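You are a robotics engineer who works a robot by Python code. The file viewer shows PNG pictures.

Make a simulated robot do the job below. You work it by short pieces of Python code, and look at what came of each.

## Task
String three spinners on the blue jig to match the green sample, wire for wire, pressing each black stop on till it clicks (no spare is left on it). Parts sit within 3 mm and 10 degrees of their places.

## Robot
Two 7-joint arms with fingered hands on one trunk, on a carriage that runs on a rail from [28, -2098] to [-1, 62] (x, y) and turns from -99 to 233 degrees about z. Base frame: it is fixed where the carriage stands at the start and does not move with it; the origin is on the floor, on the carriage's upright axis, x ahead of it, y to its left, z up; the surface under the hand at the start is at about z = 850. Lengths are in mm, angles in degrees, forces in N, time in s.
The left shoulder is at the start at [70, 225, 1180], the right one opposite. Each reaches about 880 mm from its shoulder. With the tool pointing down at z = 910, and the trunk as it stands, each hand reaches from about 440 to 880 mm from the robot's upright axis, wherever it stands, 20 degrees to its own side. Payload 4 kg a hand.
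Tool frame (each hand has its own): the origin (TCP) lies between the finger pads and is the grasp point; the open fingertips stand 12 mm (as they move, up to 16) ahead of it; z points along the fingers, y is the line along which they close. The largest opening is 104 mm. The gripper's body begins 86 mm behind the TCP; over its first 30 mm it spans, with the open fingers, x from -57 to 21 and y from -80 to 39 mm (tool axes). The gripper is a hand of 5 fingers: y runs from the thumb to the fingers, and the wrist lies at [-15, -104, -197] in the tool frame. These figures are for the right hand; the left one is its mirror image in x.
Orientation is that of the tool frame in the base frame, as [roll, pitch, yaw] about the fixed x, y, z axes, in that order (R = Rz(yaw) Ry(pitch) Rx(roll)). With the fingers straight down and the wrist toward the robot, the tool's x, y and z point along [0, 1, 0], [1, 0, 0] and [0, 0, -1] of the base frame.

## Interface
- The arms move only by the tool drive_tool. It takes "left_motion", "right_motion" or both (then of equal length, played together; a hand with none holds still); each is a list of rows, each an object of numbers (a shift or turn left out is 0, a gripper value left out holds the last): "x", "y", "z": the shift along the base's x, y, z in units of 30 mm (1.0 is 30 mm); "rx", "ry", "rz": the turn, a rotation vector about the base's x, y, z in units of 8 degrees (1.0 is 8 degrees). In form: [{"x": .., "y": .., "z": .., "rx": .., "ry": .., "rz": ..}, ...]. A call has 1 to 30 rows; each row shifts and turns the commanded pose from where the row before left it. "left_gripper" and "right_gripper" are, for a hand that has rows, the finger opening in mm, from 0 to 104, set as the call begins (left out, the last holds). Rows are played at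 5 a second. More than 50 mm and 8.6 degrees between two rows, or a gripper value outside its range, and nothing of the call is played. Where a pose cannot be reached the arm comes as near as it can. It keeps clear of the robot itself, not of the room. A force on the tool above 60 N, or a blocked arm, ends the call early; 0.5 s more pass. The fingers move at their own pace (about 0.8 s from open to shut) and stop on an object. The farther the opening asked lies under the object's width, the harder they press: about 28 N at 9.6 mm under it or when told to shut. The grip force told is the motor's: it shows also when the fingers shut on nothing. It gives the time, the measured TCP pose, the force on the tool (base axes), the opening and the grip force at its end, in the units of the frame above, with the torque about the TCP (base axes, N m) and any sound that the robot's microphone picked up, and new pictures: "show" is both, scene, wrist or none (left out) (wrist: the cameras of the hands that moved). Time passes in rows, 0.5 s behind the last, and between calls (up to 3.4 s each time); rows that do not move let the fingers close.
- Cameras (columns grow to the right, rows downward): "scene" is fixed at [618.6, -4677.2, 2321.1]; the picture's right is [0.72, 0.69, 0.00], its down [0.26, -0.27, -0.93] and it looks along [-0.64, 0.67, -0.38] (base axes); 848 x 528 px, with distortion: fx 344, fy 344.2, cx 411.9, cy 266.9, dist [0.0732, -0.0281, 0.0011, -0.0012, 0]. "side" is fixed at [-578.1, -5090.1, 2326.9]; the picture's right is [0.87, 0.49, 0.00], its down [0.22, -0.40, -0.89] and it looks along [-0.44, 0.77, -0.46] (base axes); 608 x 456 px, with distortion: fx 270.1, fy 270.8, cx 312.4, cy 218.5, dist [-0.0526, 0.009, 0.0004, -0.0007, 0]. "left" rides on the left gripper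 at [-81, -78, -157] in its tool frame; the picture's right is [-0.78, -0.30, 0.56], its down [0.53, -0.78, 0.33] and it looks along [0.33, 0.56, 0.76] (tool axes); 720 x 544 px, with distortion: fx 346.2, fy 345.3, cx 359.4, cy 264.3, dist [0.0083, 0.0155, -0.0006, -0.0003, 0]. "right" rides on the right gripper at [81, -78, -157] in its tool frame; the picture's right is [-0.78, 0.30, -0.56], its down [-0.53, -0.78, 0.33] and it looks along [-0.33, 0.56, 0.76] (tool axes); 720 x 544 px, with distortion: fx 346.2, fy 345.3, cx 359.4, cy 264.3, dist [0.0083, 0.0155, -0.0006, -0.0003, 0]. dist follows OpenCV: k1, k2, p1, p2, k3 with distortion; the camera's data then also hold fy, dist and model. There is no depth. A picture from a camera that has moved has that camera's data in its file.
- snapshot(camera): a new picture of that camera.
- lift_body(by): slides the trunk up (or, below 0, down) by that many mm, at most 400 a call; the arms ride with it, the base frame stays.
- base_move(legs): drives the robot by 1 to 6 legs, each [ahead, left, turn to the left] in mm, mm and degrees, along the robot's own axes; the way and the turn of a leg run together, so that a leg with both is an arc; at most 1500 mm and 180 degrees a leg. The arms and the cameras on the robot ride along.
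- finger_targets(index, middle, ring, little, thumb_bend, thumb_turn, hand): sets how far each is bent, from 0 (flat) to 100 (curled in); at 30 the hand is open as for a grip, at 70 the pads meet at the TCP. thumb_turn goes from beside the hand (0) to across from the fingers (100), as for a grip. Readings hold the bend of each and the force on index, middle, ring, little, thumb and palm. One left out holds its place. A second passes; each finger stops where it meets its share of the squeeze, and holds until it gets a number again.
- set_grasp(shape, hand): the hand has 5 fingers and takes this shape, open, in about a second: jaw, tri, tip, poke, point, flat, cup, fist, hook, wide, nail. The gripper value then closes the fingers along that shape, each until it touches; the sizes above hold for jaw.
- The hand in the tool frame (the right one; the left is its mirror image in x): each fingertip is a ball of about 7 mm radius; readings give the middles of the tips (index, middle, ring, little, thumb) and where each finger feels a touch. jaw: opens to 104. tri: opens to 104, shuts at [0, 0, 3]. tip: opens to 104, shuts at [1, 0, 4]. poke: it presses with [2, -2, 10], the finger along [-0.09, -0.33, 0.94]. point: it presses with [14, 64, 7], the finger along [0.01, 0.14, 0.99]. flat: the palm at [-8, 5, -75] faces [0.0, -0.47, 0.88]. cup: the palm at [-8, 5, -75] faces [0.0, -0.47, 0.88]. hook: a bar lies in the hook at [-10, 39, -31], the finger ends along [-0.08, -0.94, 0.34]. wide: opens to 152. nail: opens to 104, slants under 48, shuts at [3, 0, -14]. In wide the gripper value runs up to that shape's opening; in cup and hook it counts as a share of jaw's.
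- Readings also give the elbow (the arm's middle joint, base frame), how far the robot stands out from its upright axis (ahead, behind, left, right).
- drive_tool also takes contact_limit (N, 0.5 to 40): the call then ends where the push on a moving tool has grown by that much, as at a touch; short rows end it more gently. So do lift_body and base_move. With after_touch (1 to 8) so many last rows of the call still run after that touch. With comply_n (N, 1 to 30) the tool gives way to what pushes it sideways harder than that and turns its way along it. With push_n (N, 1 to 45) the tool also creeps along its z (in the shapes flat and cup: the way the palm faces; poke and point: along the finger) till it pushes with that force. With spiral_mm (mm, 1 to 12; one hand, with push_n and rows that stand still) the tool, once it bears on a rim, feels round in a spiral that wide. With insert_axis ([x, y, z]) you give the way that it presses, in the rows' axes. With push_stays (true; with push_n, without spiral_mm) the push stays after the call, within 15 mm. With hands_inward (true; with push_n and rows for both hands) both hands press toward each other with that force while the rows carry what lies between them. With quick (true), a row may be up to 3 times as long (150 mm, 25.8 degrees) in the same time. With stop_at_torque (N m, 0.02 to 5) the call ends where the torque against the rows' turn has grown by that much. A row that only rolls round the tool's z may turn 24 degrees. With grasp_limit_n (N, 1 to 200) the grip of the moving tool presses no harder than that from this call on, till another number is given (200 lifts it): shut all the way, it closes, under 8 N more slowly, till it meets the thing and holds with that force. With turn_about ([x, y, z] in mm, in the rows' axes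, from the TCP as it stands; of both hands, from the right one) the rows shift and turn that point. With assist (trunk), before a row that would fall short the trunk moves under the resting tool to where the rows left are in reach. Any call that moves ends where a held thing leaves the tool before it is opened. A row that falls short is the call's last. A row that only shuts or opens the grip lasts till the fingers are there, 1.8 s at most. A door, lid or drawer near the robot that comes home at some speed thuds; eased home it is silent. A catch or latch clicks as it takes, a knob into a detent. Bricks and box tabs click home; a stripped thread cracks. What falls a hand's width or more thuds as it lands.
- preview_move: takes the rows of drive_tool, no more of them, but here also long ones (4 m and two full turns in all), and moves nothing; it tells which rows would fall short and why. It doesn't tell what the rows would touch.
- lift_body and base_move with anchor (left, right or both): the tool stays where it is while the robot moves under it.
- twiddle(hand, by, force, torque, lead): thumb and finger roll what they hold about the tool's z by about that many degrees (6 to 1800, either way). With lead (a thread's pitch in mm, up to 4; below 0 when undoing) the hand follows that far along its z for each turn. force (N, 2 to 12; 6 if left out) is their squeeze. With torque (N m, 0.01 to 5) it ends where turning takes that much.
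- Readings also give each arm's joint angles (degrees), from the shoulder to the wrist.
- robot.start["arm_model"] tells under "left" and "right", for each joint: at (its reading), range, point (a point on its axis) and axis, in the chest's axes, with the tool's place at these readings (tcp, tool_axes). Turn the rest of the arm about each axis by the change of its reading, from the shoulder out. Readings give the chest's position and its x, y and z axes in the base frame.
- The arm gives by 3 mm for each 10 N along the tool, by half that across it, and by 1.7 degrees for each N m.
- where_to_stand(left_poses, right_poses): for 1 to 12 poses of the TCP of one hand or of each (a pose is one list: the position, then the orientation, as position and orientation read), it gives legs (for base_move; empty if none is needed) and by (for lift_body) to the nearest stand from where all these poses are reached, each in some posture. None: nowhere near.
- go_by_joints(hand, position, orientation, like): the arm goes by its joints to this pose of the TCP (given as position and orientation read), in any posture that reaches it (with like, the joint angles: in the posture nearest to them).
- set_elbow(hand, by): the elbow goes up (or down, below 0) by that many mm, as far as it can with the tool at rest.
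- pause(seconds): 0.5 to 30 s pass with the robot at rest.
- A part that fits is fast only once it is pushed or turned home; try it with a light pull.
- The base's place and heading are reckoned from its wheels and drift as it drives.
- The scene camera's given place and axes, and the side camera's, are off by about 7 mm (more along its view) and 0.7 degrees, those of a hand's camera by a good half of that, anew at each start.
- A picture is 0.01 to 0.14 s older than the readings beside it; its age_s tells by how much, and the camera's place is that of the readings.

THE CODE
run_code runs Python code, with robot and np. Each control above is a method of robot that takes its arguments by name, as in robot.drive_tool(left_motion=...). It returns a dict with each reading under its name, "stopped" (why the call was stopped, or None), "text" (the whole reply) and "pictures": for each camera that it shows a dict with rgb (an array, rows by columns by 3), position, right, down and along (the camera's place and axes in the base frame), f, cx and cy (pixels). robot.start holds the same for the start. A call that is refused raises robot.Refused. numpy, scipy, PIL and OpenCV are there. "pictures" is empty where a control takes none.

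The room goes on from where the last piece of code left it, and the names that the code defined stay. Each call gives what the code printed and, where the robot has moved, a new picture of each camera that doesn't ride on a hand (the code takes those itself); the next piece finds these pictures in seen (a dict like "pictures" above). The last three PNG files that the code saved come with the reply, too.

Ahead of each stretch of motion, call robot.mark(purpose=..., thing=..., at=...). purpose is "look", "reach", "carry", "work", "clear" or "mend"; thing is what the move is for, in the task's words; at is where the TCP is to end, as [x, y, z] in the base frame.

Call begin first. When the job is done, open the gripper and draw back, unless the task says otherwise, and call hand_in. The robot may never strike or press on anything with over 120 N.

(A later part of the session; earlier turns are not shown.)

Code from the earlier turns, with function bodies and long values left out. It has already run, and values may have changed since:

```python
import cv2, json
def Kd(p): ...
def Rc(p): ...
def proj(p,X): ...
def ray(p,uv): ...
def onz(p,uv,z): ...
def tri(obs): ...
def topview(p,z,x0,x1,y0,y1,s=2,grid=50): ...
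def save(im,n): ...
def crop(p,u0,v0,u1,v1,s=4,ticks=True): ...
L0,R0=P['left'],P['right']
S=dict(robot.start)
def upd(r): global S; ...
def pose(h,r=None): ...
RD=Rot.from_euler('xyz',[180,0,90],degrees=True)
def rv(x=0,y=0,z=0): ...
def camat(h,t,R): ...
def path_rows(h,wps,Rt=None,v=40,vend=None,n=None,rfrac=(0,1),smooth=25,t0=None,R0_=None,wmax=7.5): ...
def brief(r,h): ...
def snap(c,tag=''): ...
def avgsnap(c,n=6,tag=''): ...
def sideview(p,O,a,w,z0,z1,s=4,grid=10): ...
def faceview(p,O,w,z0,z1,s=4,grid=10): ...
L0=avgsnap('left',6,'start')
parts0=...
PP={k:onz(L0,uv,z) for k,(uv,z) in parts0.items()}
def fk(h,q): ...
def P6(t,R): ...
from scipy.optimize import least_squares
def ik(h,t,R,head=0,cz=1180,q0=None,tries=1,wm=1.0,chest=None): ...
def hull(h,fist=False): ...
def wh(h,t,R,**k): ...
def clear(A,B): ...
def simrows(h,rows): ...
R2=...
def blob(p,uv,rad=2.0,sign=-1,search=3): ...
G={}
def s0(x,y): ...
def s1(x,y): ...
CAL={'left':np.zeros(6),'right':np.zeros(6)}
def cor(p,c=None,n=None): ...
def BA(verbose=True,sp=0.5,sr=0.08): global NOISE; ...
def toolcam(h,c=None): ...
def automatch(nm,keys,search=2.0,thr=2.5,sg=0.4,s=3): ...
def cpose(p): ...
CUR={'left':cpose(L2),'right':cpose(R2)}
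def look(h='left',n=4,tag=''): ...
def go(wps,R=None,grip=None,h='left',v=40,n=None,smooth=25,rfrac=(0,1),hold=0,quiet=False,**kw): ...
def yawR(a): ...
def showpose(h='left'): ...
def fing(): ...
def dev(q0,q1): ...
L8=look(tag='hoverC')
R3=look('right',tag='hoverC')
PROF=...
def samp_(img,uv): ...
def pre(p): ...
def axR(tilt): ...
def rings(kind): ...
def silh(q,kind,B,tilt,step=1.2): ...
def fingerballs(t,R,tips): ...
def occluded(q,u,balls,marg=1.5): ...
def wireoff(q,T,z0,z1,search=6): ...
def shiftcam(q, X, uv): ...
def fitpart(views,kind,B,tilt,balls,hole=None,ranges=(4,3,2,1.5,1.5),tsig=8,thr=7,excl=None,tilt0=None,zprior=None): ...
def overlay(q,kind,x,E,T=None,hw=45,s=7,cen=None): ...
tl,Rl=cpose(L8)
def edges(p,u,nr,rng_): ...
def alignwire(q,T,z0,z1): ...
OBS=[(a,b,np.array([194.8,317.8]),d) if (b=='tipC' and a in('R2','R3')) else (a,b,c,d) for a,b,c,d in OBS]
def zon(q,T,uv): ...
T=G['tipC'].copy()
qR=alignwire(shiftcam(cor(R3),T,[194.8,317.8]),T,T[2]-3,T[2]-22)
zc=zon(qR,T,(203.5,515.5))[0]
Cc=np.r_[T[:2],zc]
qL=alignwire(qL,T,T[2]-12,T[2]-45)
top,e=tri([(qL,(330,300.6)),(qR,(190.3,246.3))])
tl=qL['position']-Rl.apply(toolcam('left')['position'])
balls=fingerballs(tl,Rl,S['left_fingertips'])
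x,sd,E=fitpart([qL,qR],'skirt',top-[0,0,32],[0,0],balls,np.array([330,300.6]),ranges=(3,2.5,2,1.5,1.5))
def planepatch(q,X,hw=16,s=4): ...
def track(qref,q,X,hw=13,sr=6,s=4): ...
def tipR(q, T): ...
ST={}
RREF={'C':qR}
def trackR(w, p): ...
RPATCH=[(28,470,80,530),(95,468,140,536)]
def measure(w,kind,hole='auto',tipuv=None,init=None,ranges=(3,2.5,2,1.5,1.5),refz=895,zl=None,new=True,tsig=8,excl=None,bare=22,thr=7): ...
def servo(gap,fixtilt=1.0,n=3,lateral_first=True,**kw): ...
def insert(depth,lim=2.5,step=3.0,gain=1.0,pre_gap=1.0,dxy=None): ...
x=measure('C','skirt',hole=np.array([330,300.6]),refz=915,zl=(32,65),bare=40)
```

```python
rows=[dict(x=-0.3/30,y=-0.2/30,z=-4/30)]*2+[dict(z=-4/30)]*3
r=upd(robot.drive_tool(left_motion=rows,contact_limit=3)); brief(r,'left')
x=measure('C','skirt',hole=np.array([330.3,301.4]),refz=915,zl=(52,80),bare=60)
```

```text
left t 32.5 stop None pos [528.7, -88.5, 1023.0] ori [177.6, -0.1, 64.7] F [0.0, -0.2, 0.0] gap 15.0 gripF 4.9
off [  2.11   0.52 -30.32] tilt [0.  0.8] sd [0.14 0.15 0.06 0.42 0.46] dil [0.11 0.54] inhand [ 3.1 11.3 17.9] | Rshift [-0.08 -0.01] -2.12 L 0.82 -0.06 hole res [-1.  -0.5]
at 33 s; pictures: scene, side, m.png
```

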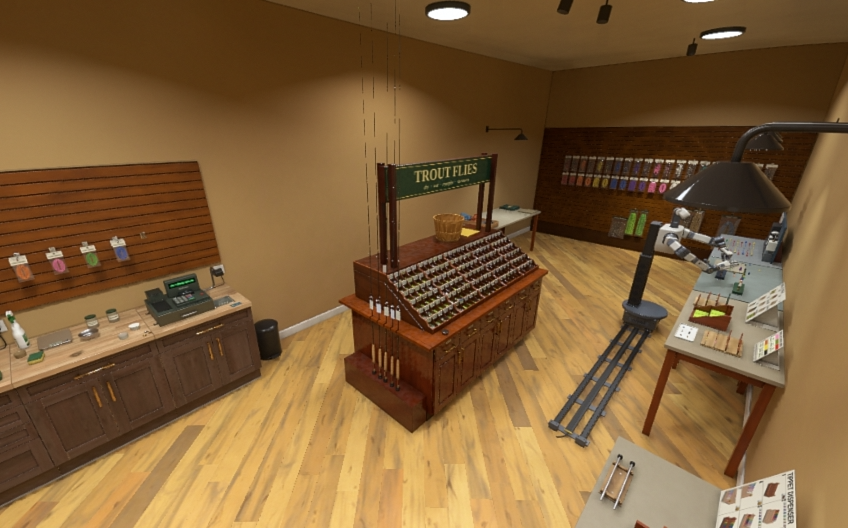

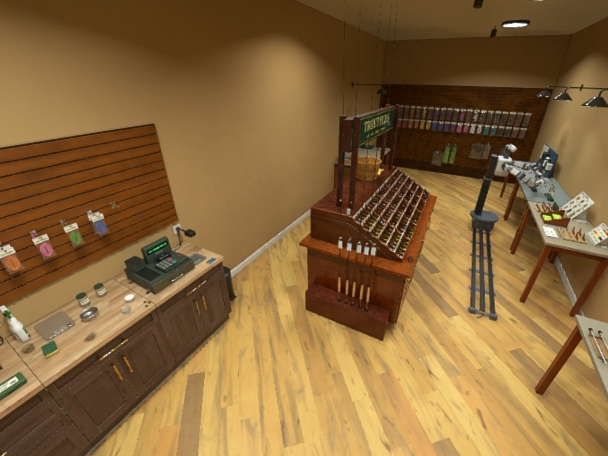

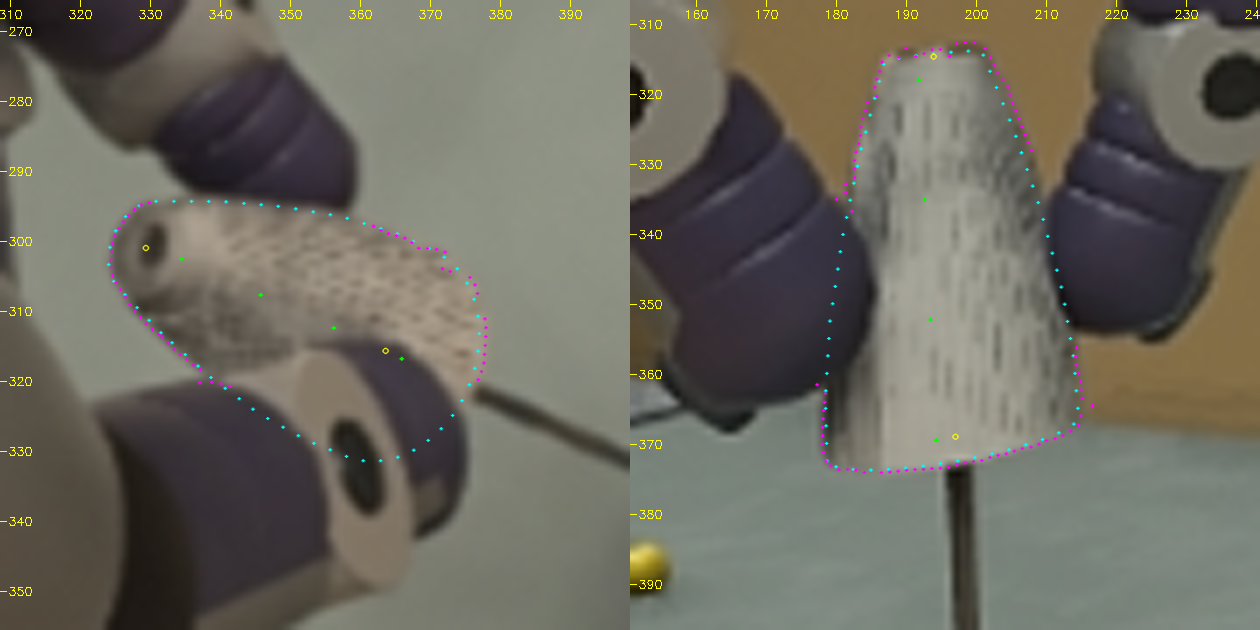

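```python
def sounds(r): return [l for l in r['text'].split('\n') if any(k in l.lower() for k in('sound','click','thud','hear','microph'))]
robot.mark(purpose='clear',thing='white skirt',at=[531,-89,1070])
r=upd(robot.drive_tool(left_motion=[dict(x=0)],left_gripper=36)); brief(r,'left'); print(sounds(r))
p=look('right',2); save(crop(p,0,230,330,544,3),'r.png')
```

```text
left t 33.9 stop None pos [528.8, -88.4, 1023.3] ori [177.6, -0.1, 64.7] F [0.0, 0.2, 0.6] gap 35.9 gripF 0.1
[]
at 34 s; pictures: scene, side, r.png
```

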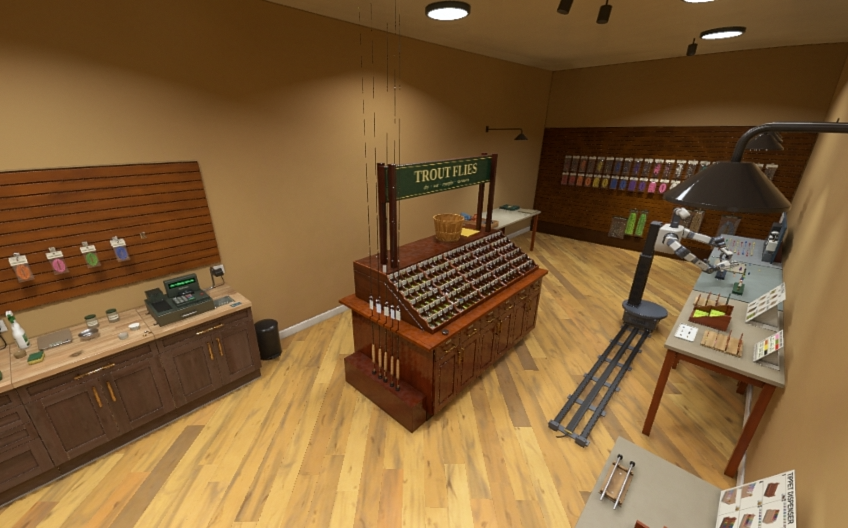

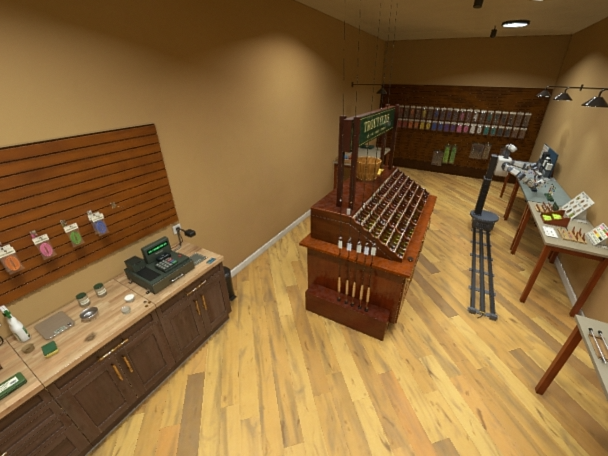

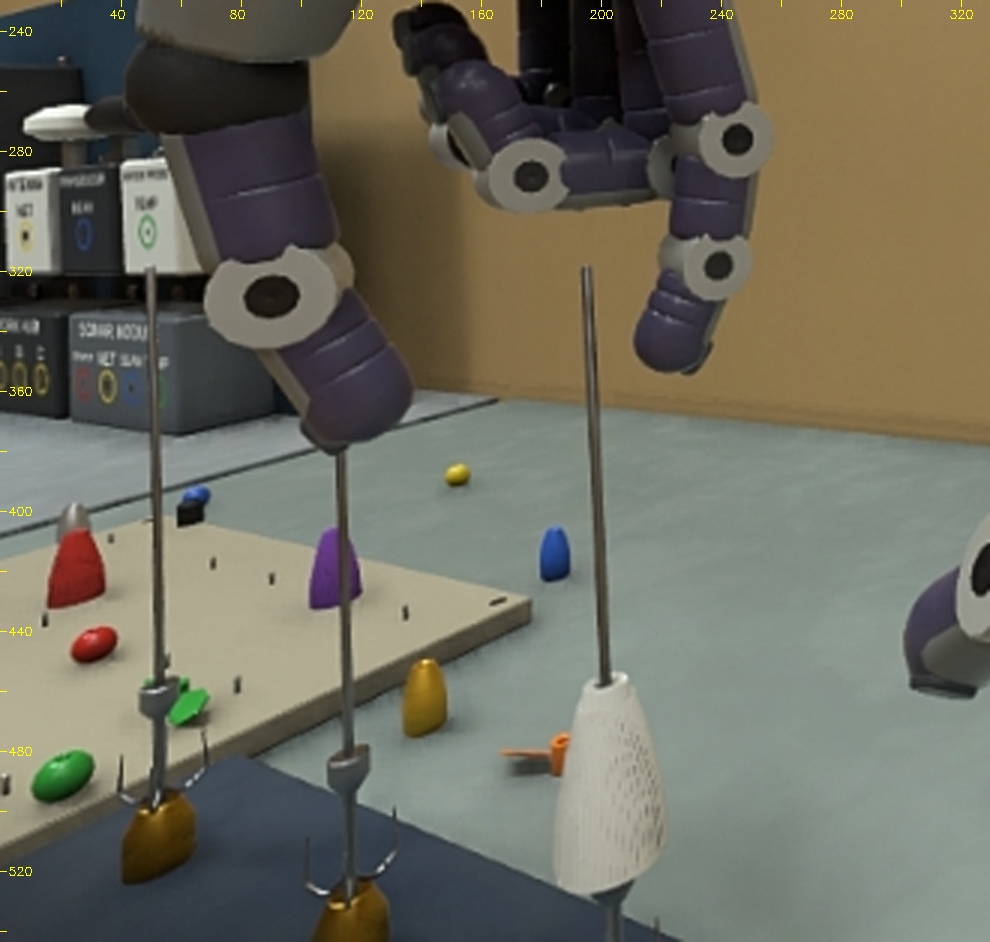

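```python
ZT,ZB=849.6,862.3
HT={'skirt':32,'body':24,'bead':12,'prop':9.5,'stop':15}
KIND={k:(k.split('_')[0] if k.split('_')[0] in('skirt','body','prop','stop') else 'bead') for k in parts0}
ONB={k:(180<PP[k][1]<545 and 460<PP[k][0]<712) for k in parts0}
BASE={}
q0_=cor(L0,n=NOISE['L0'])
for k,(uv,z) in parts0.items():
    zs=ZB if ONB[k] else ZT; H=HT[KIND[k]]; X=onz(q0_,uv,zs+H*(0.42 if KIND[k] in('skirt','body') else 0.5 if KIND[k]!='prop' else .8))
    if k in G: X=G[k]
    BASE[k]=np.r_[X[:2],zs]
    pins=np.array([[x,y] for x in(485,545,605,665) for y in 219.5+56.3*np.arange(6)]); d=pins-X[:2]; i=np.argsort(np.linalg.norm(d,axis=1))[:2]
    print(k,BASE[k].round(1),(G[k][2]-zs).round(1) if k in G else '', [(round(np.linalg.norm(d[j])),round(np.degrees(np.arctan2(d[j][1],d[j][0])))) for j in i] if ONB[k] else '')
def estpose(p):
    t,R=cpose(p); s=p['S']; h=p['cam']; a,b,_=fk(h,s[h+'_joint angles'])
    return (t+np.array(s[h+'_position']))/2,R
def roundtrip(legs):
    t,R=CUR['left']; rows=[]
    for tt,RR in legs:
        d=(np.array(tt)-t)/30; a=np.degrees((RR*R.inv()).as_rotvec())/8
        rows.append(dict(zip(('x','y','z','rx','ry','rz'),map(float,np.r_[d,a])))); t,R=np.array(tt,float),RR
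    return robot.preview_move(left_motion=rows)['text'].split('\n')[0]
p=look('left',1); CUR['left']=estpose(p); showpose(); print(S['left_joint angles'])
for yw in(-45,-30,-10):
    b=BASE['red_n']; R_=yawR(yw)
    print(yw,roundtrip([([529,-88,1075],yawR(-25)),([470,130,1070],yawR(-30)),(b+[0,0,60],R_),(b+[0,0,12],R_),(b+[0,0,80],R_),([470,150,1070],yawR(-40)),([540,-94,1060],yawR(-40))]))
```

```text
skirt_red [623.1 413.6 862.3] 31.3 [(31, -126), (36, 120)]
skirt_white [642.6 343.4 862.3] 31.9 [(25, -27), (39, -163)]
skirt_purple [666.2 275.9 862.3] 31.6 [(1, -177), (56, 91)]
skirt_yellow [397.9 361.  849.6]  
body_gold [631.9 141.2 849.6] 23.9 
body_blue [738.5 221.8 849.6]  
body_grey [668.6 564.4 849.6]  
yellow_far [811.6 432.  849.6]  
yellow_b [562.6 399.3 862.3] 11.6 [(21, -148), (44, -14)]
red_b [598.  315.9 862.3] 11.9 [(18, 67), (41, -80)]
red_n [396.7 326.5 849.6]  
white_n [411.3 282.7 849.6]  
white_l [417.1 602.9 849.6]  
green_r [553.1 196.4 862.3] 11.3 [(24, 109), (57, 24)]
green_l [597.1 477.3 862.3] 13.0 [(25, 72), (34, -76)]
blue_f [728.  574.1 849.6]  
blue_n [504.4 595.5 849.6]  
pink [543.8 442.7 862.3] 11.7 [(2, 59), (54, -89)]
prop_green [591.6 226.9 862.3] 9.7 [(15, -29), (47, -171)]
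prop_orange [636.1  66.1 849.6] 9.5 
prop_silver [506.2 377.8 862.3] 6.6 [(24, 153), (40, 15)]
stop_f [693.4 491.1 862.3]  [(30, 161), (54, -121)]
stop_b [544.1 489.  862.3]  [(12, 86), (44, -89)]
stop_n [434.1 228.7 849.6]  
cam-tcp [ 529.84  -88.23 1023.6 ] rot vs down [ -0.46  -2.55 -25.21]
[77.0, 11.5, -69.8, 102.5, 46.5, -88.7, 56.2]
-45 every row is in reach
-30 every row is in reach
-10 every row is in reach
at 34 s; pictures: scene, side
```

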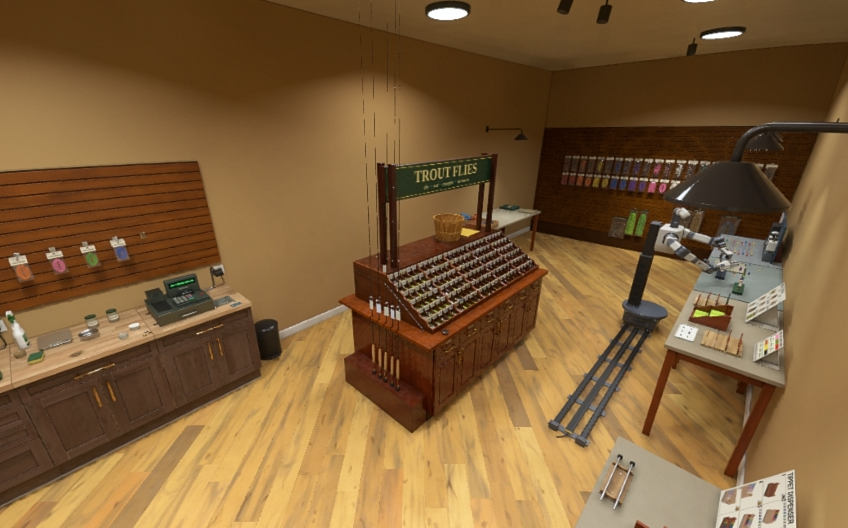

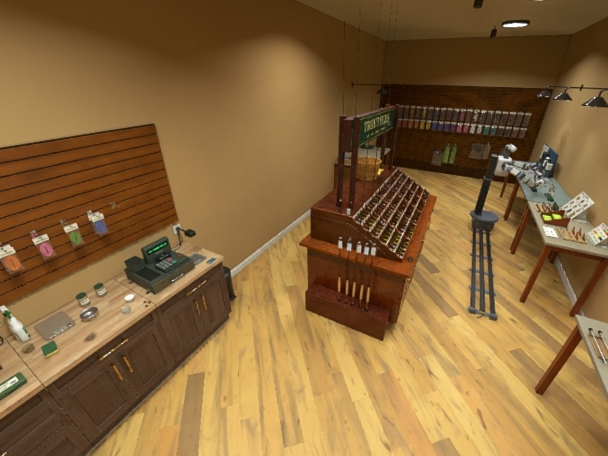

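```python
def to_part(k,yaw,gap,hover=48,extra=None):
    b=BASE[k]; t,R=CUR['left']; tg=b+[0,0,hover]
    robot.mark(purpose='reach',thing=NAME[k],at=[float(v) for v in (b+[0,0,13]).round()])
    up=np.array([t[0],t[1],1082.]); wps=[up] if t[2]<1075 else []
    ymid=165 if tg[1]>200 else max(tg[1],t[1])
    f=np.clip((ymid-t[1])/max(tg[1]-t[1],1),0,1)
    if extra is None: wps+=[[t[0]+(tg[0]-t[0])*f,ymid,1078],tg+[0,0,45],tg]
    else: wps+=list(extra)+[tg+[0,0,45],tg]
    r=go(wps,yawR(yaw),grip=gap,v=45,smooth=30,rfrac=(0.08,0.9)); print(S['left_joint angles']); return r
NAME={'red_n':'red bead','red_b':'red bead','white_n':'white bead','white_l':'white bead','yellow_b':'yellow bead','yellow_far':'yellow bead','green_r':'green bead','green_l':'green bead','blue_n':'blue bead','blue_f':'blue bead',
'body_blue':'blue body','body_gold':'gold body','body_grey':'grey body','skirt_red':'red skirt','skirt_yellow':'yellow skirt','prop_green':'green blade','prop_orange':'orange blade','prop_silver':'silver blade','stop_n':'black stop','stop_b':'black stop','stop_f':'black stop'}
def findpart(k,dz=None,hole='auto',ranges=(6,4,3,2,1.5),new=True,z=None,X0=None,tsig=0.05,excl=None):
    if new: ST['pL']=look(tag='find '+k)
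    p=ST['pL']; t,R=estpose(p)
    if z is not None: t[2]=z
    q=cor(p); q['position']=t+R.apply(toolcam('left')['position']); kind=KIND[k]; B=BASE[k].copy() if X0 is None else np.array(X0,float); H=PROF[kind][-1][0]
    balls=fingerballs(t,R,S['left_fingertips'])
    if isinstance(hole,str):
        hole,c=blob(p,proj(q,B+[0,0,H])[0],rad=1.8*346/np.linalg.norm(B-q['position']),search=7)
    if hole is not None: B[:2]=onz(q,hole,B[2]+H)[:2]
    x,sd,E=fitpart([q],kind,B,[0,0],balls,hole,ranges=ranges if hole is None else (3,2,1.5,1.5),tsig=tsig,zprior=B[2],excl=excl)
    CUR['left']=(t,R); ST.update(fx=x,fq=q,k=k,hole=hole)
    print(k,'at',x[:3].round(2),'tilt',x[3:5].round(1),'d(prev)',(x[:3]-BASE[k]).round(1)[:2],'tool',R.inv().apply(x[:3]-t).round(2),'tcp',t.round(1),'rot',np.degrees((R*RD.inv()).as_rotvec()).round(1),'dil',x[5].round(2),'hole res',None if hole is None else (proj(q,x[:3]+axR(x[3:5]).apply([0,0,H]))[0]-hole).round(1))
    save(overlay(q,kind,x,E[0],hw=60,s=6),'m.png'); return x
to_part('red_n',-40,25)
x=findpart('red_n'); save(ST['pL']['rgb'],'l.png')
```

```text
left t 37.7 stop None pos [396.5, 326.8, 896.0] ori [179.9, -0.1, 50.3] F [0.6, -0.5, -0.3] gap 22.9 gripF 0.1
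[35.5, 95.7, -56.3, 128.2, 84.8, -34.0, -6.8]
red_n at [398.12 326.33 849.6 ] tilt [-0. -0.] d(prev) [ 1.4 -0.2] tool [ 0.48  1.36 46.93] tcp [396.6 326.8 896.5] rot [  0.1  -0.2 -39.7] dil -0.56 hole res [-0.2 -0. ]
at 38 s; pictures: scene, side, m.png, l.png
```

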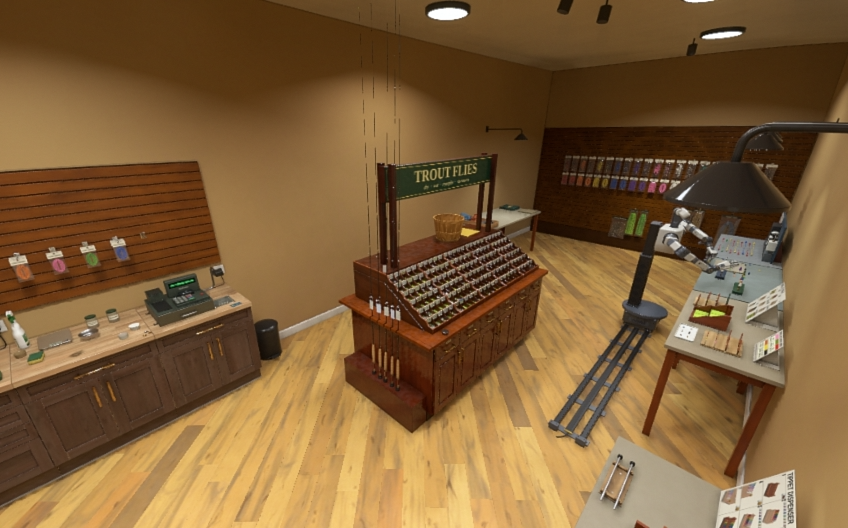

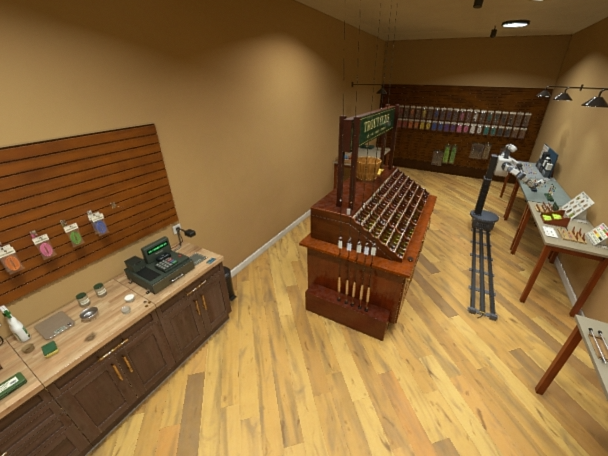

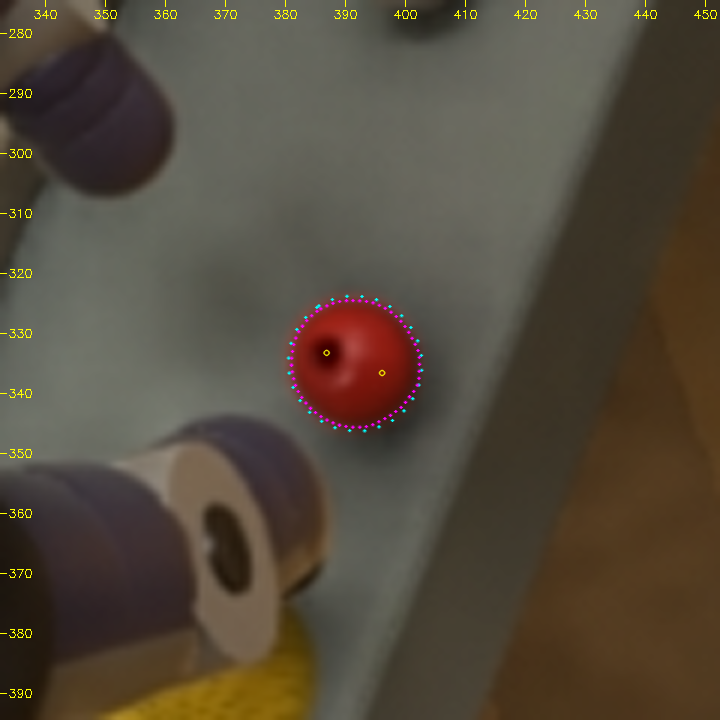

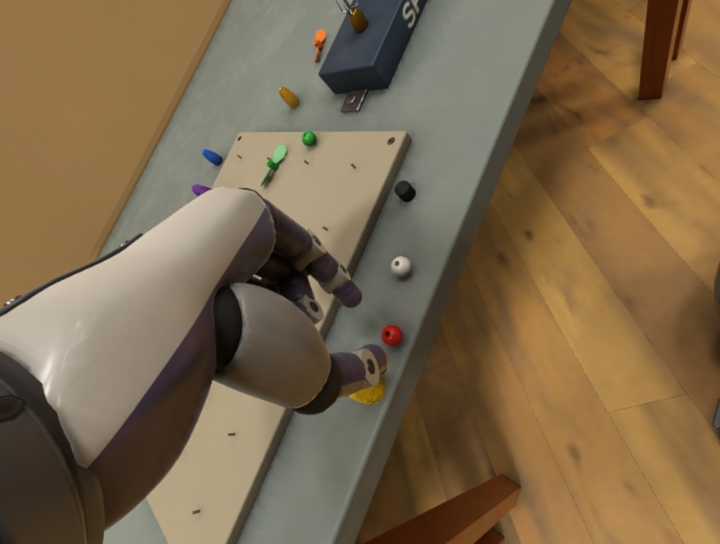

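```python
PROF['bead']=[(6+6.7*np.sin(a),6.7*np.cos(a)) for a in np.linspace(-1.11,1.11,11)]
PROF['bead'][0]=(0,PROF['bead'][0][1]); PROF['bead'][-1]=(12,PROF['bead'][-1][1])
def rowsof(D): return [dict(x=float(d[0])/30,y=float(d[1])/30,z=float(d[2])/30) for d in D]
t,R=CUR['left']; X=ST['fx'][:3]; d=X[:2]-t[:2]; dz=t[2]-865.5
D=[[d[0]/2,d[1]/2,-dz*f] for f in(.2,.3)]+[[0,0,-dz*f] for f in(.25,.17,.08)]+[[0,0,-0.7]]*10+[[0,0,1.0]]
r=upd(robot.drive_tool(left_motion=rowsof(D),contact_limit=1.5,after_touch=1)); brief(r,'left'); fing(); print(r.get('left_touch'))
x=findpart('red_n',X0=X)
```

```text
left t 41.4 stop None pos [399.5, 325.9, 862.8] ori [179.9, -0.1, 50.3] F [-0.3, 0.9, 0.2] gap 24.0 gripF 0.0
tips [0.1, 19.8, 3.4] [-0.5, -19.6, 3.4] fF [0.2, 0.0, 0.0, 0.1, 0.1, 0.0] gap 24.0 gripF 0.0 F [-0.3, 0.9, 0.2]
None
red_n at [397.79 326.79 849.6 ] tilt [-0. -0.] d(prev) [1.1 0.3] tool [ 0.7  -1.72 13.01] tcp [398.6 325.2 862.6] rot [  0.   -0.  -39.7] dil -0.05 hole res [-0.3  0.3]
at 41 s; pictures: scene, side, m.png
```

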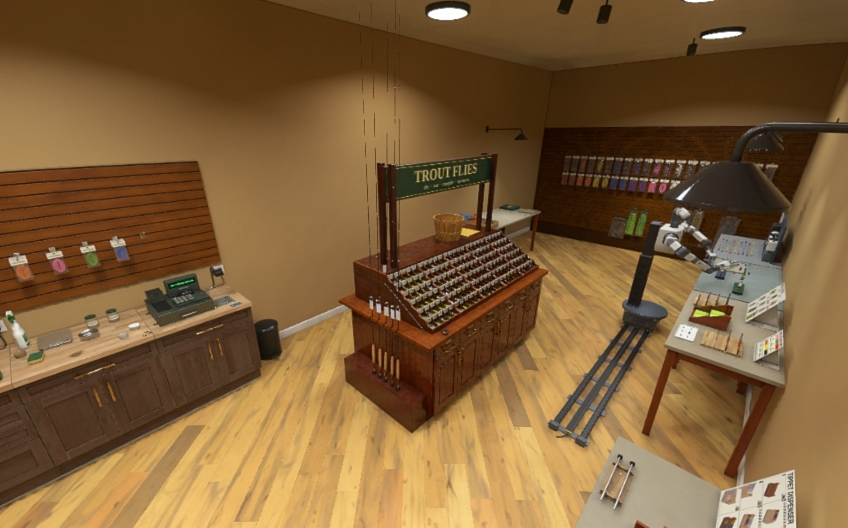

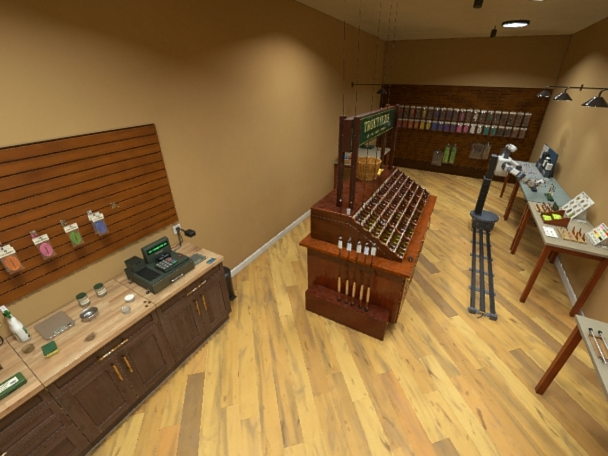

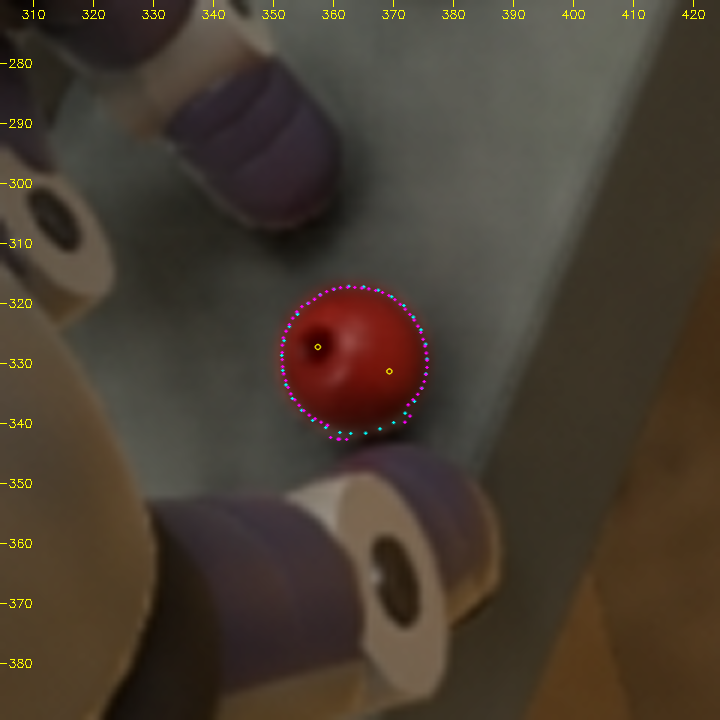

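```python
print(r['text']); print([k for k in r if k not in robot.start])
```

```text
clock: 41.4
left_position: [399.5, 325.9, 862.8]
left_orientation: [179.9, -0.1, 50.3]
left_contact_force: [-0.3, 0.9, 0.2]
left_ft_torque: [0.01, -0.01, 0.01]
left_finger_gap: 24.0
left_finger_force: 0.0
left_shape: tip
left_bend: [60.0, 93.0, 95.0, 96.0, 61.0, 100.0]
left_finger forces: [0.2, 0.0, 0.0, 0.1, 0.1, 0.0]
left_fingertips: [[0.1, 19.8, 3.4], [7.7, -3.2, -47.1], [24.6, -6.6, -54.5], [37.1, -8.2, -61.9], [-0.5, -19.6, 3.4]]
left_joint angles: [32.7, 92.3, -58.6, 125.9, 78.8, -31.1, -4.9]
left_elbow: [79.1, 564.2, 1183.7]
right_position: [576.9, -182.2, 1025.7]
right_orientation: [109.0, -35.6, 144.9]
right_contact_force: [0.3, -0.1, -0.2]
right_ft_torque: [0.0, -0.03, 0.01]
right_finger_gap: 103.4
right_finger_force: 0.0
right_shape: jaw
right_bend: [30.0, 30.0, 30.0, 30.0, 30.0, 97.0]
right_finger forces: [0.0, 0.0, 0.0, 0.0, 0.0, 0.0]
right_fingertips: [[5.7, 57.1, 3.1], [-11.5, 59.3, 3.7], [-27.7, 58.9, -0.2], [-42.6, 57.4, -19.4], [-0.7, -59.8, 2.0]]
right_joint angles: [87.2, 64.5, -120.7, 103.6, -102.5, -46.4, -140.9]
right_elbow: [230.4, -521.1, 1162.4]
left joints allow a turn about the tool's z of: [190.0, 0.0]
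a touch in row 13; it went on from row 16
trunk travel left (down, up): [-676.0, 264.0]
robot x, y, heading: [-2.5, 2.3, 0.3]
stands out: [646.0, 228.0, 633.0, 2320.0]
chest position: [-0.6, -0.5, 1181.6]
chest axes: [[1.0, 0.0, 0.0], [0.0, 1.0, 0.0], [0.0, 0.0, 1.0]]
["left joints allow a turn about the tool's z of", 'a touch in row 13; it went on from row 16']
at 41 s; pictures: none, as the robot has not moved
```

```python
def center(dz=0,gain=1.0,aim=(0,0)):
    t,R=CUR['left']; d=gain*(ST['fx'][:3]-(t+R.apply([aim[0],aim[1],0]))); d[2]=dz
    r=upd(robot.drive_tool(left_motion=rowsof([d]))); fing(); return r
center(-0.3)
x=findpart('red_n',X0=X)
```

```text
tips [0.1, 19.8, 3.4] [-0.5, -19.6, 3.4] fF [0.1, 0.0, 0.0, 0.1, 0.0, 0.1] gap 24.1 gripF 0.0 F [0.1, 0.5, 0.3]
red_n at [398.57 327.1  849.6 ] tilt [-0. -0.] d(prev) [1.8 0.6] tool [-0.48 -0.7  13.58] tcp [399.4 327.  863.2] rot [  0.1  -0.2 -39.8] dil 0.07 hole res [-0.5  0.6]
at 42 s; pictures: scene, side, m.png
```

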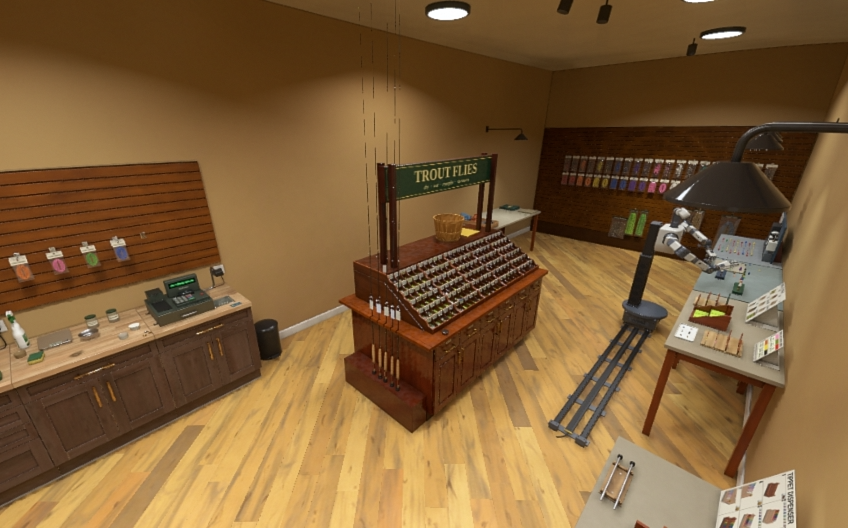

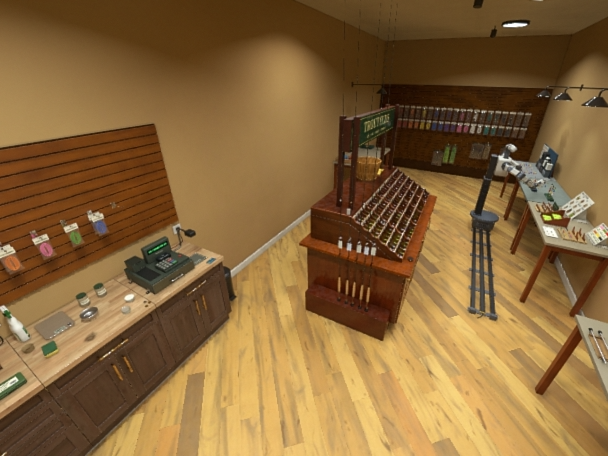

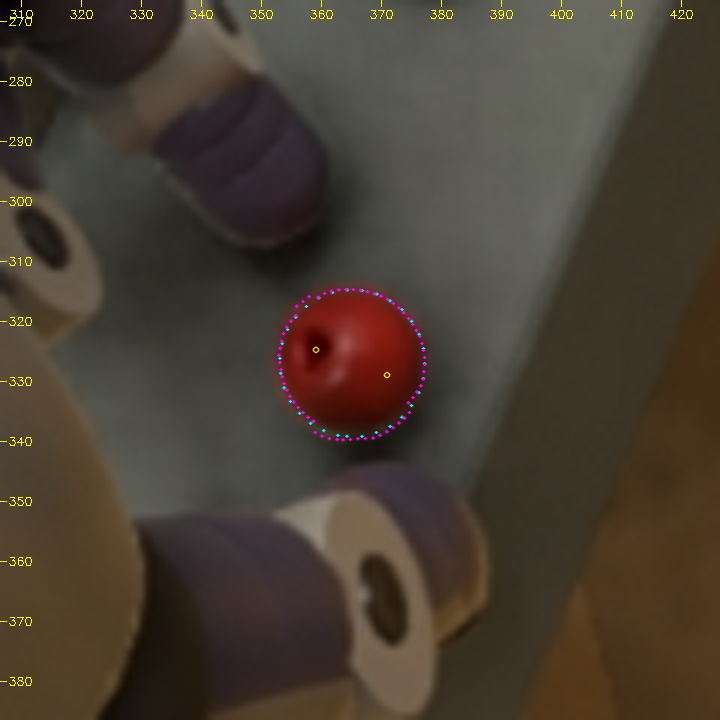

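```python
def close(N=5):
    r=upd(robot.drive_tool(left_motion=[dict(x=0)],left_gripper=0,grasp_limit_n=N)); fing(); print('touch',r.get('left_touch'),'t',r['clock']); return r
pb=ST['pL']; close(5)
p=look(); save(np.hstack([crop(pb,325,285,405,365,8),crop(p,325,285,405,365,8)]),'m.png')
```

```text
tips [-1.2, 9.9, 4.0] [0.1, -12.3, 3.0] fF [4.1, 0.0, 0.0, 0.0, 4.1, 0.0] gap 8.3 gripF 4.9 F [0.4, -0.1, -0.1]
touch [[-2.2, 5.4, 5.4], None, None, None, [0.6, -5.2, 4.4]] t 43.4
at 43 s; pictures: scene, side, m.png
```

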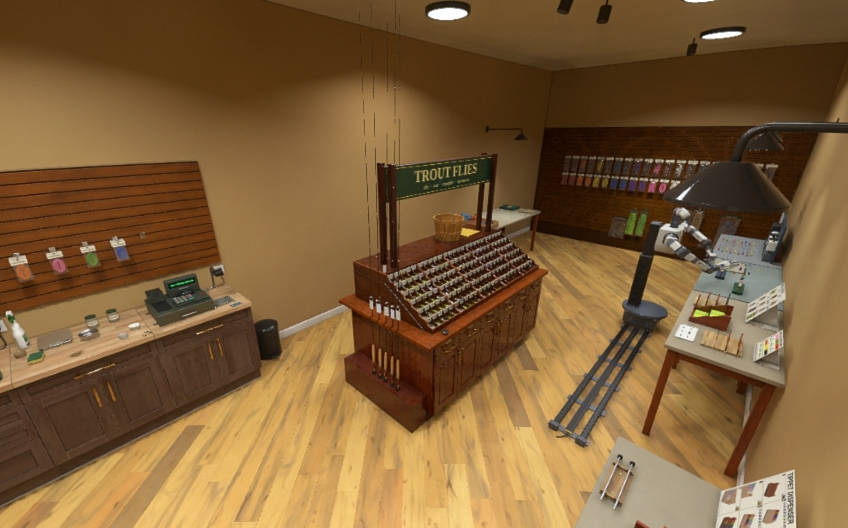

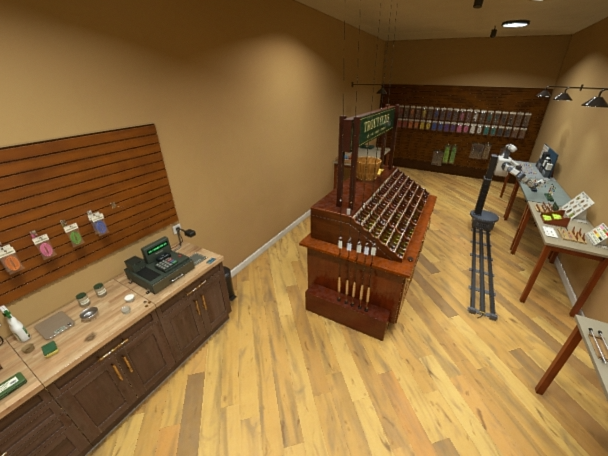

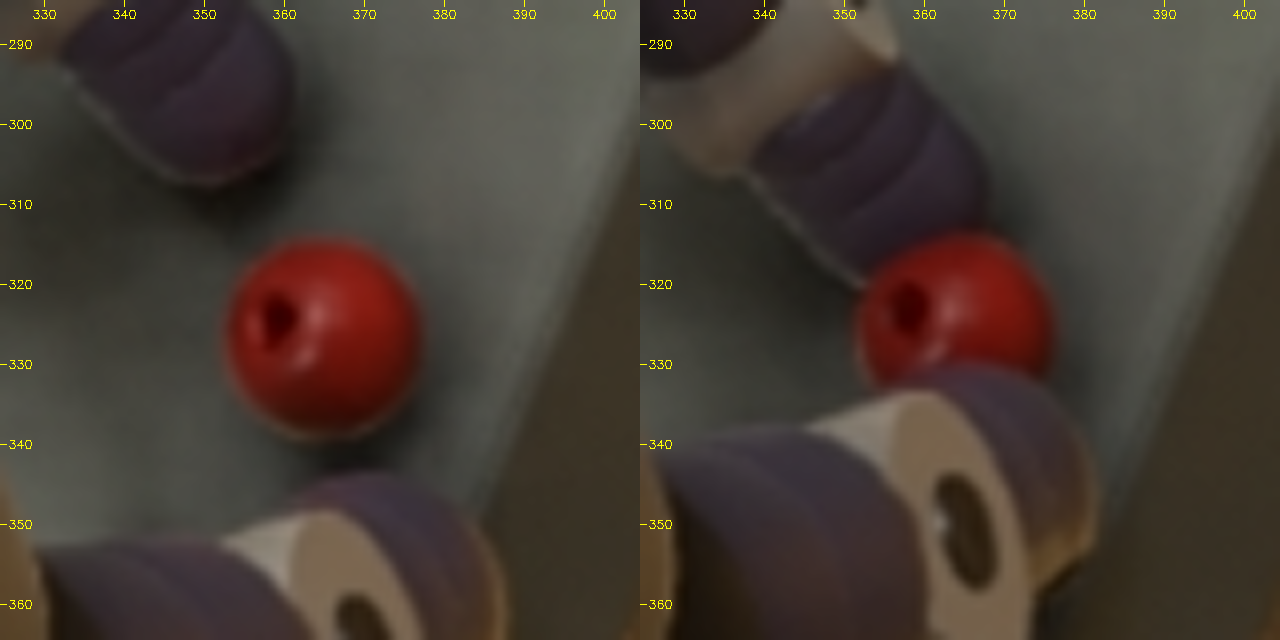

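```python
def to_wire(w,k,yaw,inh,gap=12,extra=None):
    T=G['tip'+w]; t,R=CUR['left']; Rw=yawR(yaw); tg=T+[0,0,gap]-Rw.apply(inh)
    robot.mark(purpose='carry',thing=NAME[k],at=[float(v) for v in (T+[0,0,-5]).round()])
    zc=max(1080,tg[2]+14); f=np.clip((165-t[1])/(tg[1]-t[1]),0,1)
    wps=[t+[0,0,55]]+([[t[0]+(tg[0]-t[0])*f,165,zc]] if extra is None else list(extra))+[[tg[0],tg[1],zc],tg]
    r=go(wps,Rw,v=42,smooth=25,rfrac=(0.1,0.9)); print(S['left_joint angles']); fing()
    ST['inhand']=(np.array(inh,float),np.array([0,0,-1.])); ST['w']=w; ST['kind']=KIND[k]
    ST['pL']=look(tag='hover'+w); ST['pR']=look('right',tag='hover'+w); CUR['left']=estpose(ST['pL'])
    uv=proj(cor(ST['pR']),T)[0].astype(int); u0=max(0,uv[0]-45)
    save(np.hstack([crop(ST['pL'],335,290,425,380,7),crop(ST['pR'],u0,uv[1]-65,u0+90,uv[1]+25,7)]),'h.png')
to_wire('C','red_n',-40,[-0.3,-0.2,12.8])
```

```text
left t 47.0 stop None pos [540.1, -92.2, 1060.0] ori [-179.8, 0.0, 49.9] F [-0.4, 0.1, -0.1] gap 5.2 gripF 5.2
{'left_touch': [[-2.0, 4.6, 5.3], None, None, None, [0.4, -6.4, 5.5]]}
[78.9, 10.5, -63.3, 95.9, 57.7, -86.0, 36.2]
tips [-1.2, 9.9, 4.0] [-0.5, -12.4, 3.0] fF [4.0, 0.0, 0.0, 0.0, 4.2, 0.0] gap 5.2 gripF 5.2 F [-0.4, 0.1, -0.1]
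at 47 s; pictures: scene, side, h.png
```

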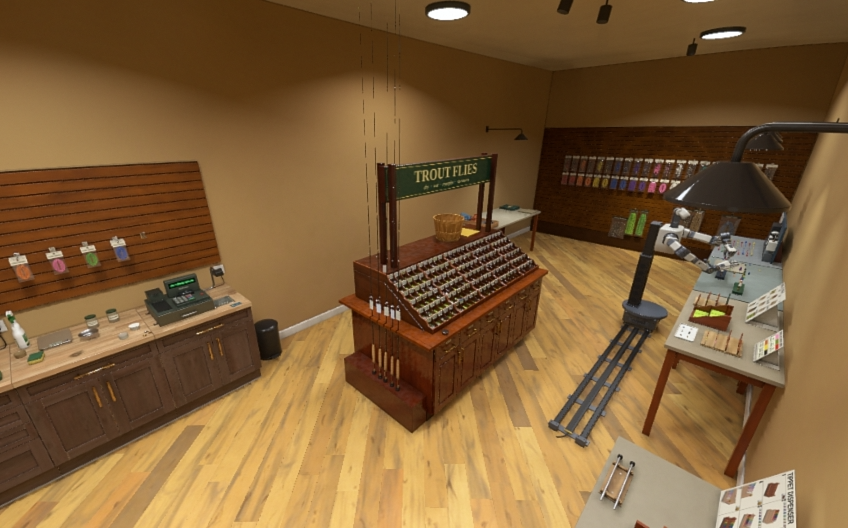

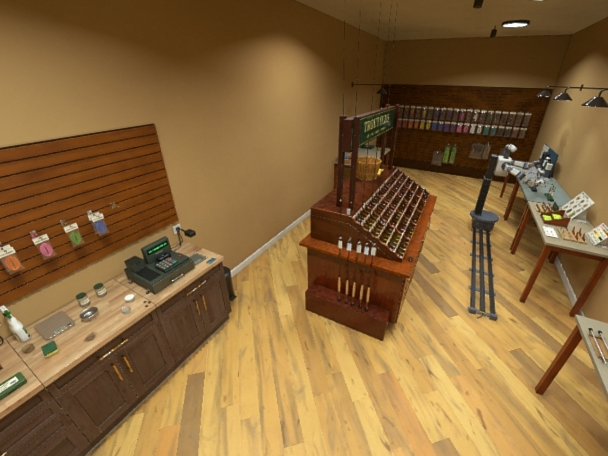

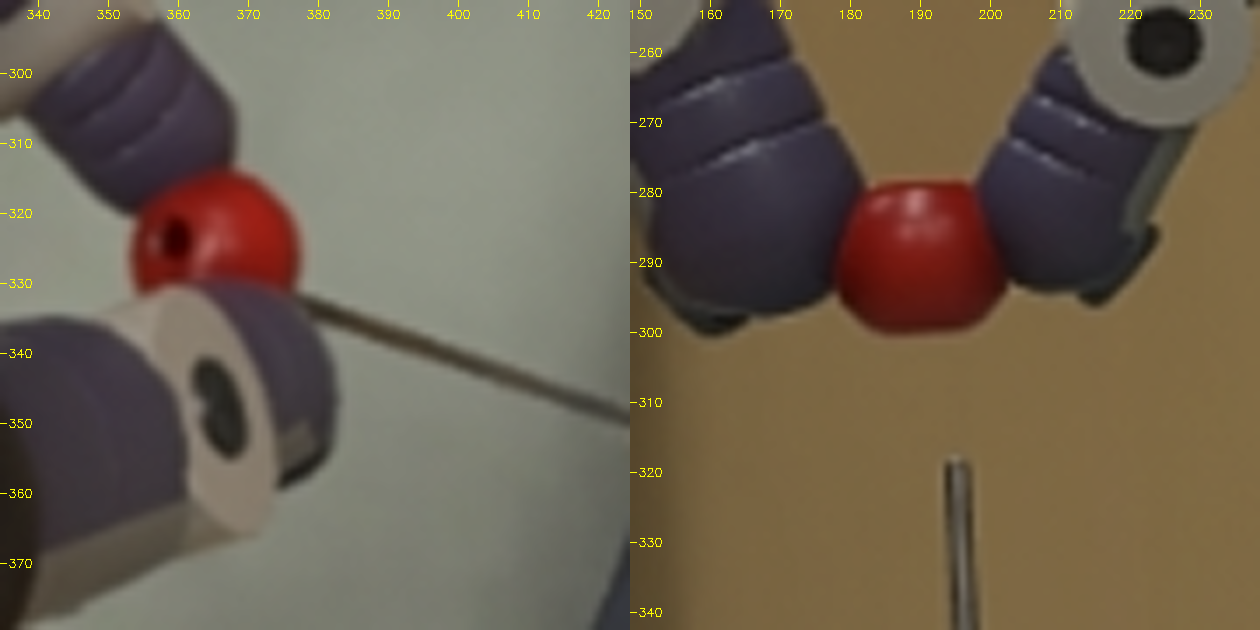

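```python
def fitpart(views,kind,B,tilt,balls,hole=None,ranges=(4,3,2,1.5,1.5),tsig=8,thr=7,excl=None,tilt0=None,zprior=None,slide=None,hsig=0.3):
    nv=len(views); x=np.r_[B,tilt,np.zeros(nv),0.]; H=PROF[kind][-1][0]; tilt0=np.zeros(2) if tilt0 is None else np.array(tilt0,float)
    sv,ssig=slide if slide is not None else (np.zeros(3),1.0)
    def V(vi,x):
        q=views[vi]
        if vi==0 and slide is not None: pre(q); q=dict(q); q['position']=q['position']+x[-1]*sv
        return q
    for rg in ranges:
        E=[]
        for vi in range(nv):
            q=V(vi,x); P3,u,nr=silh(q,kind,x[:3],x[3:5],0.9); off,st=edges(q,u+x[5+vi]*nr,nr,rg); ok=(st>thr)
            if balls is not None: ok&=~occluded(q,u,balls)
            if excl: ok&=~excl(vi,P3,u,x,q)
            E.append((P3[ok],(u+(off+x[5+vi])[:,None]*nr)[ok],nr[ok],np.minimum(1,st[ok]/20)))
        def res(x):
            o=[]; Ra=axR(x[3:5])
            for vi,(P3,e,nr,w) in enumerate(E):
                if len(P3): o.append((((proj(V(vi,x),Ra.apply(P3)+x[:3])-e)*nr).sum(1)+x[5+vi])*w/0.5)
            if hole is not None: o.append((proj(V(0,x),x[:3]+Ra.apply([0,0,H]))[0]-hole)/hsig)
            o.append((x[3:5]-tilt0)/tsig); o.append(x[5:5+nv]/0.15); o.append([x[-1]/ssig])
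            if zprior is not None: o.append([(x[2]-zprior)/0.02])
            return np.concatenate(o)
        s=least_squares(res,x,loss='soft_l1',f_scale=1.0); x=s.x
    sd=np.sqrt(np.diag(np.linalg.pinv(s.jac.T@s.jac)))
    return x,sd,E
def fingerballs(t,R,tips):
    i=np.array(tips[0],float); th=np.array(tips[4],float); i[0]=th[0]=0; i[2]=th[2]=3.5; out=[]
    for f in np.linspace(0,1,6):
        out.append(np.r_[t+R.apply(i+f*np.array([0,9,-16])),6.2+2*f]); out.append(np.r_[t+R.apply(th+f*np.array([0,-14,-20])),8.0+3.5*f])
    return np.array(out)
corner,e=tri([(qL,(456,298.3)),(cor(R0,n=NOISE['R0']),(317,385))]); print(corner,e)
LREF={'C':(qL,onz(qL,(456,298.3),corner[2]))}
def measure(w,kind,hole='auto',tipuv=None,init=None,ranges=(3,2.5,2,1.5,1.5),zl=(20,55),zr=(3,22),new=True,tsig=8,excl=None,thr=7,first=False,ssig=0.4,Ruv=None):
    T=G['tip'+w]
    if new: ST['pL']=look(tag='m'+w); ST['pR']=look('right',tag='m'+w)
    pL,pR=ST['pL'],ST['pR']; pre(pL); pre(pR)
    qR,d=trackR(w,pR); c0=0
    if zr: c0=wireoff(qR,T,T[2]-zr[0],T[2]-zr[1],3)[0]; qR=alignwire(qR,T,T[2]-zr[0],T[2]-zr[1])
    q=cor(pL); t_,R_=estpose(pL); q['position']=t_+R_.apply(toolcam('left')['position']); sc=0
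    if tipuv is not None: qL=shiftcam(q,T,tipuv)
    elif w in LREF: qL,sc=track(LREF[w][0],q,LREF[w][1])
    else: qL=q; ssig=1.0
    c1=0
    if zl: c1=wireoff(qL,T,T[2]-zl[0],T[2]-zl[1],4)[0]; qL=alignwire(qL,T,T[2]-zl[0],T[2]-zl[1])
    Rl=cpose(pL)[1]; tl=qL['position']-Rl.apply(toolcam('left')['position'])
    Bt,At=init if init is not None else ST['inhand']
    a=Rl.apply(At); B=tl+Rl.apply(Bt); tilt=np.degrees(a[:2]); H=PROF[kind][-1][0]
    if isinstance(hole,str): hole=blob(pL,proj(qL,B+a*H)[0],rad=3.3,search=4)[0]
    sv=T-qL['position']; sv[2]=0; sv/=np.linalg.norm(sv)
    if Ruv is not None:   # bottom centre as seen in the side view, for a start
        B2,_=tri([(qL,proj(qL,B)[0]),(qR,Ruv)]); dB=B2-B; B=B2
    else: dB=np.zeros(3)
    tb=tl+dB
    for it in range(2):
        x,sd,E=fitpart([qL,qR],kind,B,tilt,fingerballs(tb,Rl,S['left_fingertips']),hole,ranges=ranges if it==0 else (1.5,1.5),tsig=tsig,excl=excl,thr=thr,slide=(sv,ssig))
        B,tilt=x[:3],x[3:5]; tb=B-Rl.apply(Bt)
    qL=dict(qL); qL['position']=qL['position']+x[-1]*sv; tl=tl+x[-1]*sv
    ST.update(qL=qL,qR=qR,x=x,tl=tl,Rl=Rl,w=w,kind=kind,E=E,inhand=(Rl.inv().apply(x[:3]-tl),Rl.inv().apply(axR(x[3:5]).apply([0,0,1]))))
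    CUR['left']=(tl,Rl)
    print('off',(x[:3]-T).round(2),'tilt',x[3:5].round(1),'sd',sd[:5].round(2),'dil,slide',x[5:].round(2),'inhand',ST['inhand'][0].round(1),'| Rshift',d.round(2),round(c0,2),'L',round(float(sc),2),round(c1,2),'hole res',None if hole is None else (proj(qL,x[:3]+axR(x[3:5]).apply([0,0,H]))[0]-hole).round(1))
    save(np.hstack([overlay(qL,kind,x,E[0],T,hw=35,s=9),overlay(qR,kind,x,E[1],T,hw=35,s=9)]),'m.png'); return x
x=measure('C','bead',new=False,ranges=(4,3,2,1.5))
```

```text
[ 574.63375971 -137.20486908  876.57039309] [array([-0.2, -0.2]), array([-0.1,  0.1])]
off [-3.33 -1.76 11.02] tilt [-0.1 -0.8] sd [0.23 0.21 0.07 1.93 1.5 ] dil,slide [ 0.01  0.32 -0.12] inhand [-0.9 -0.5 13.1] | Rshift [0.04 0.04] -0.21 L 0.97 0.21 hole res [-0.4 -0. ]
at 47 s; pictures: m.png
```

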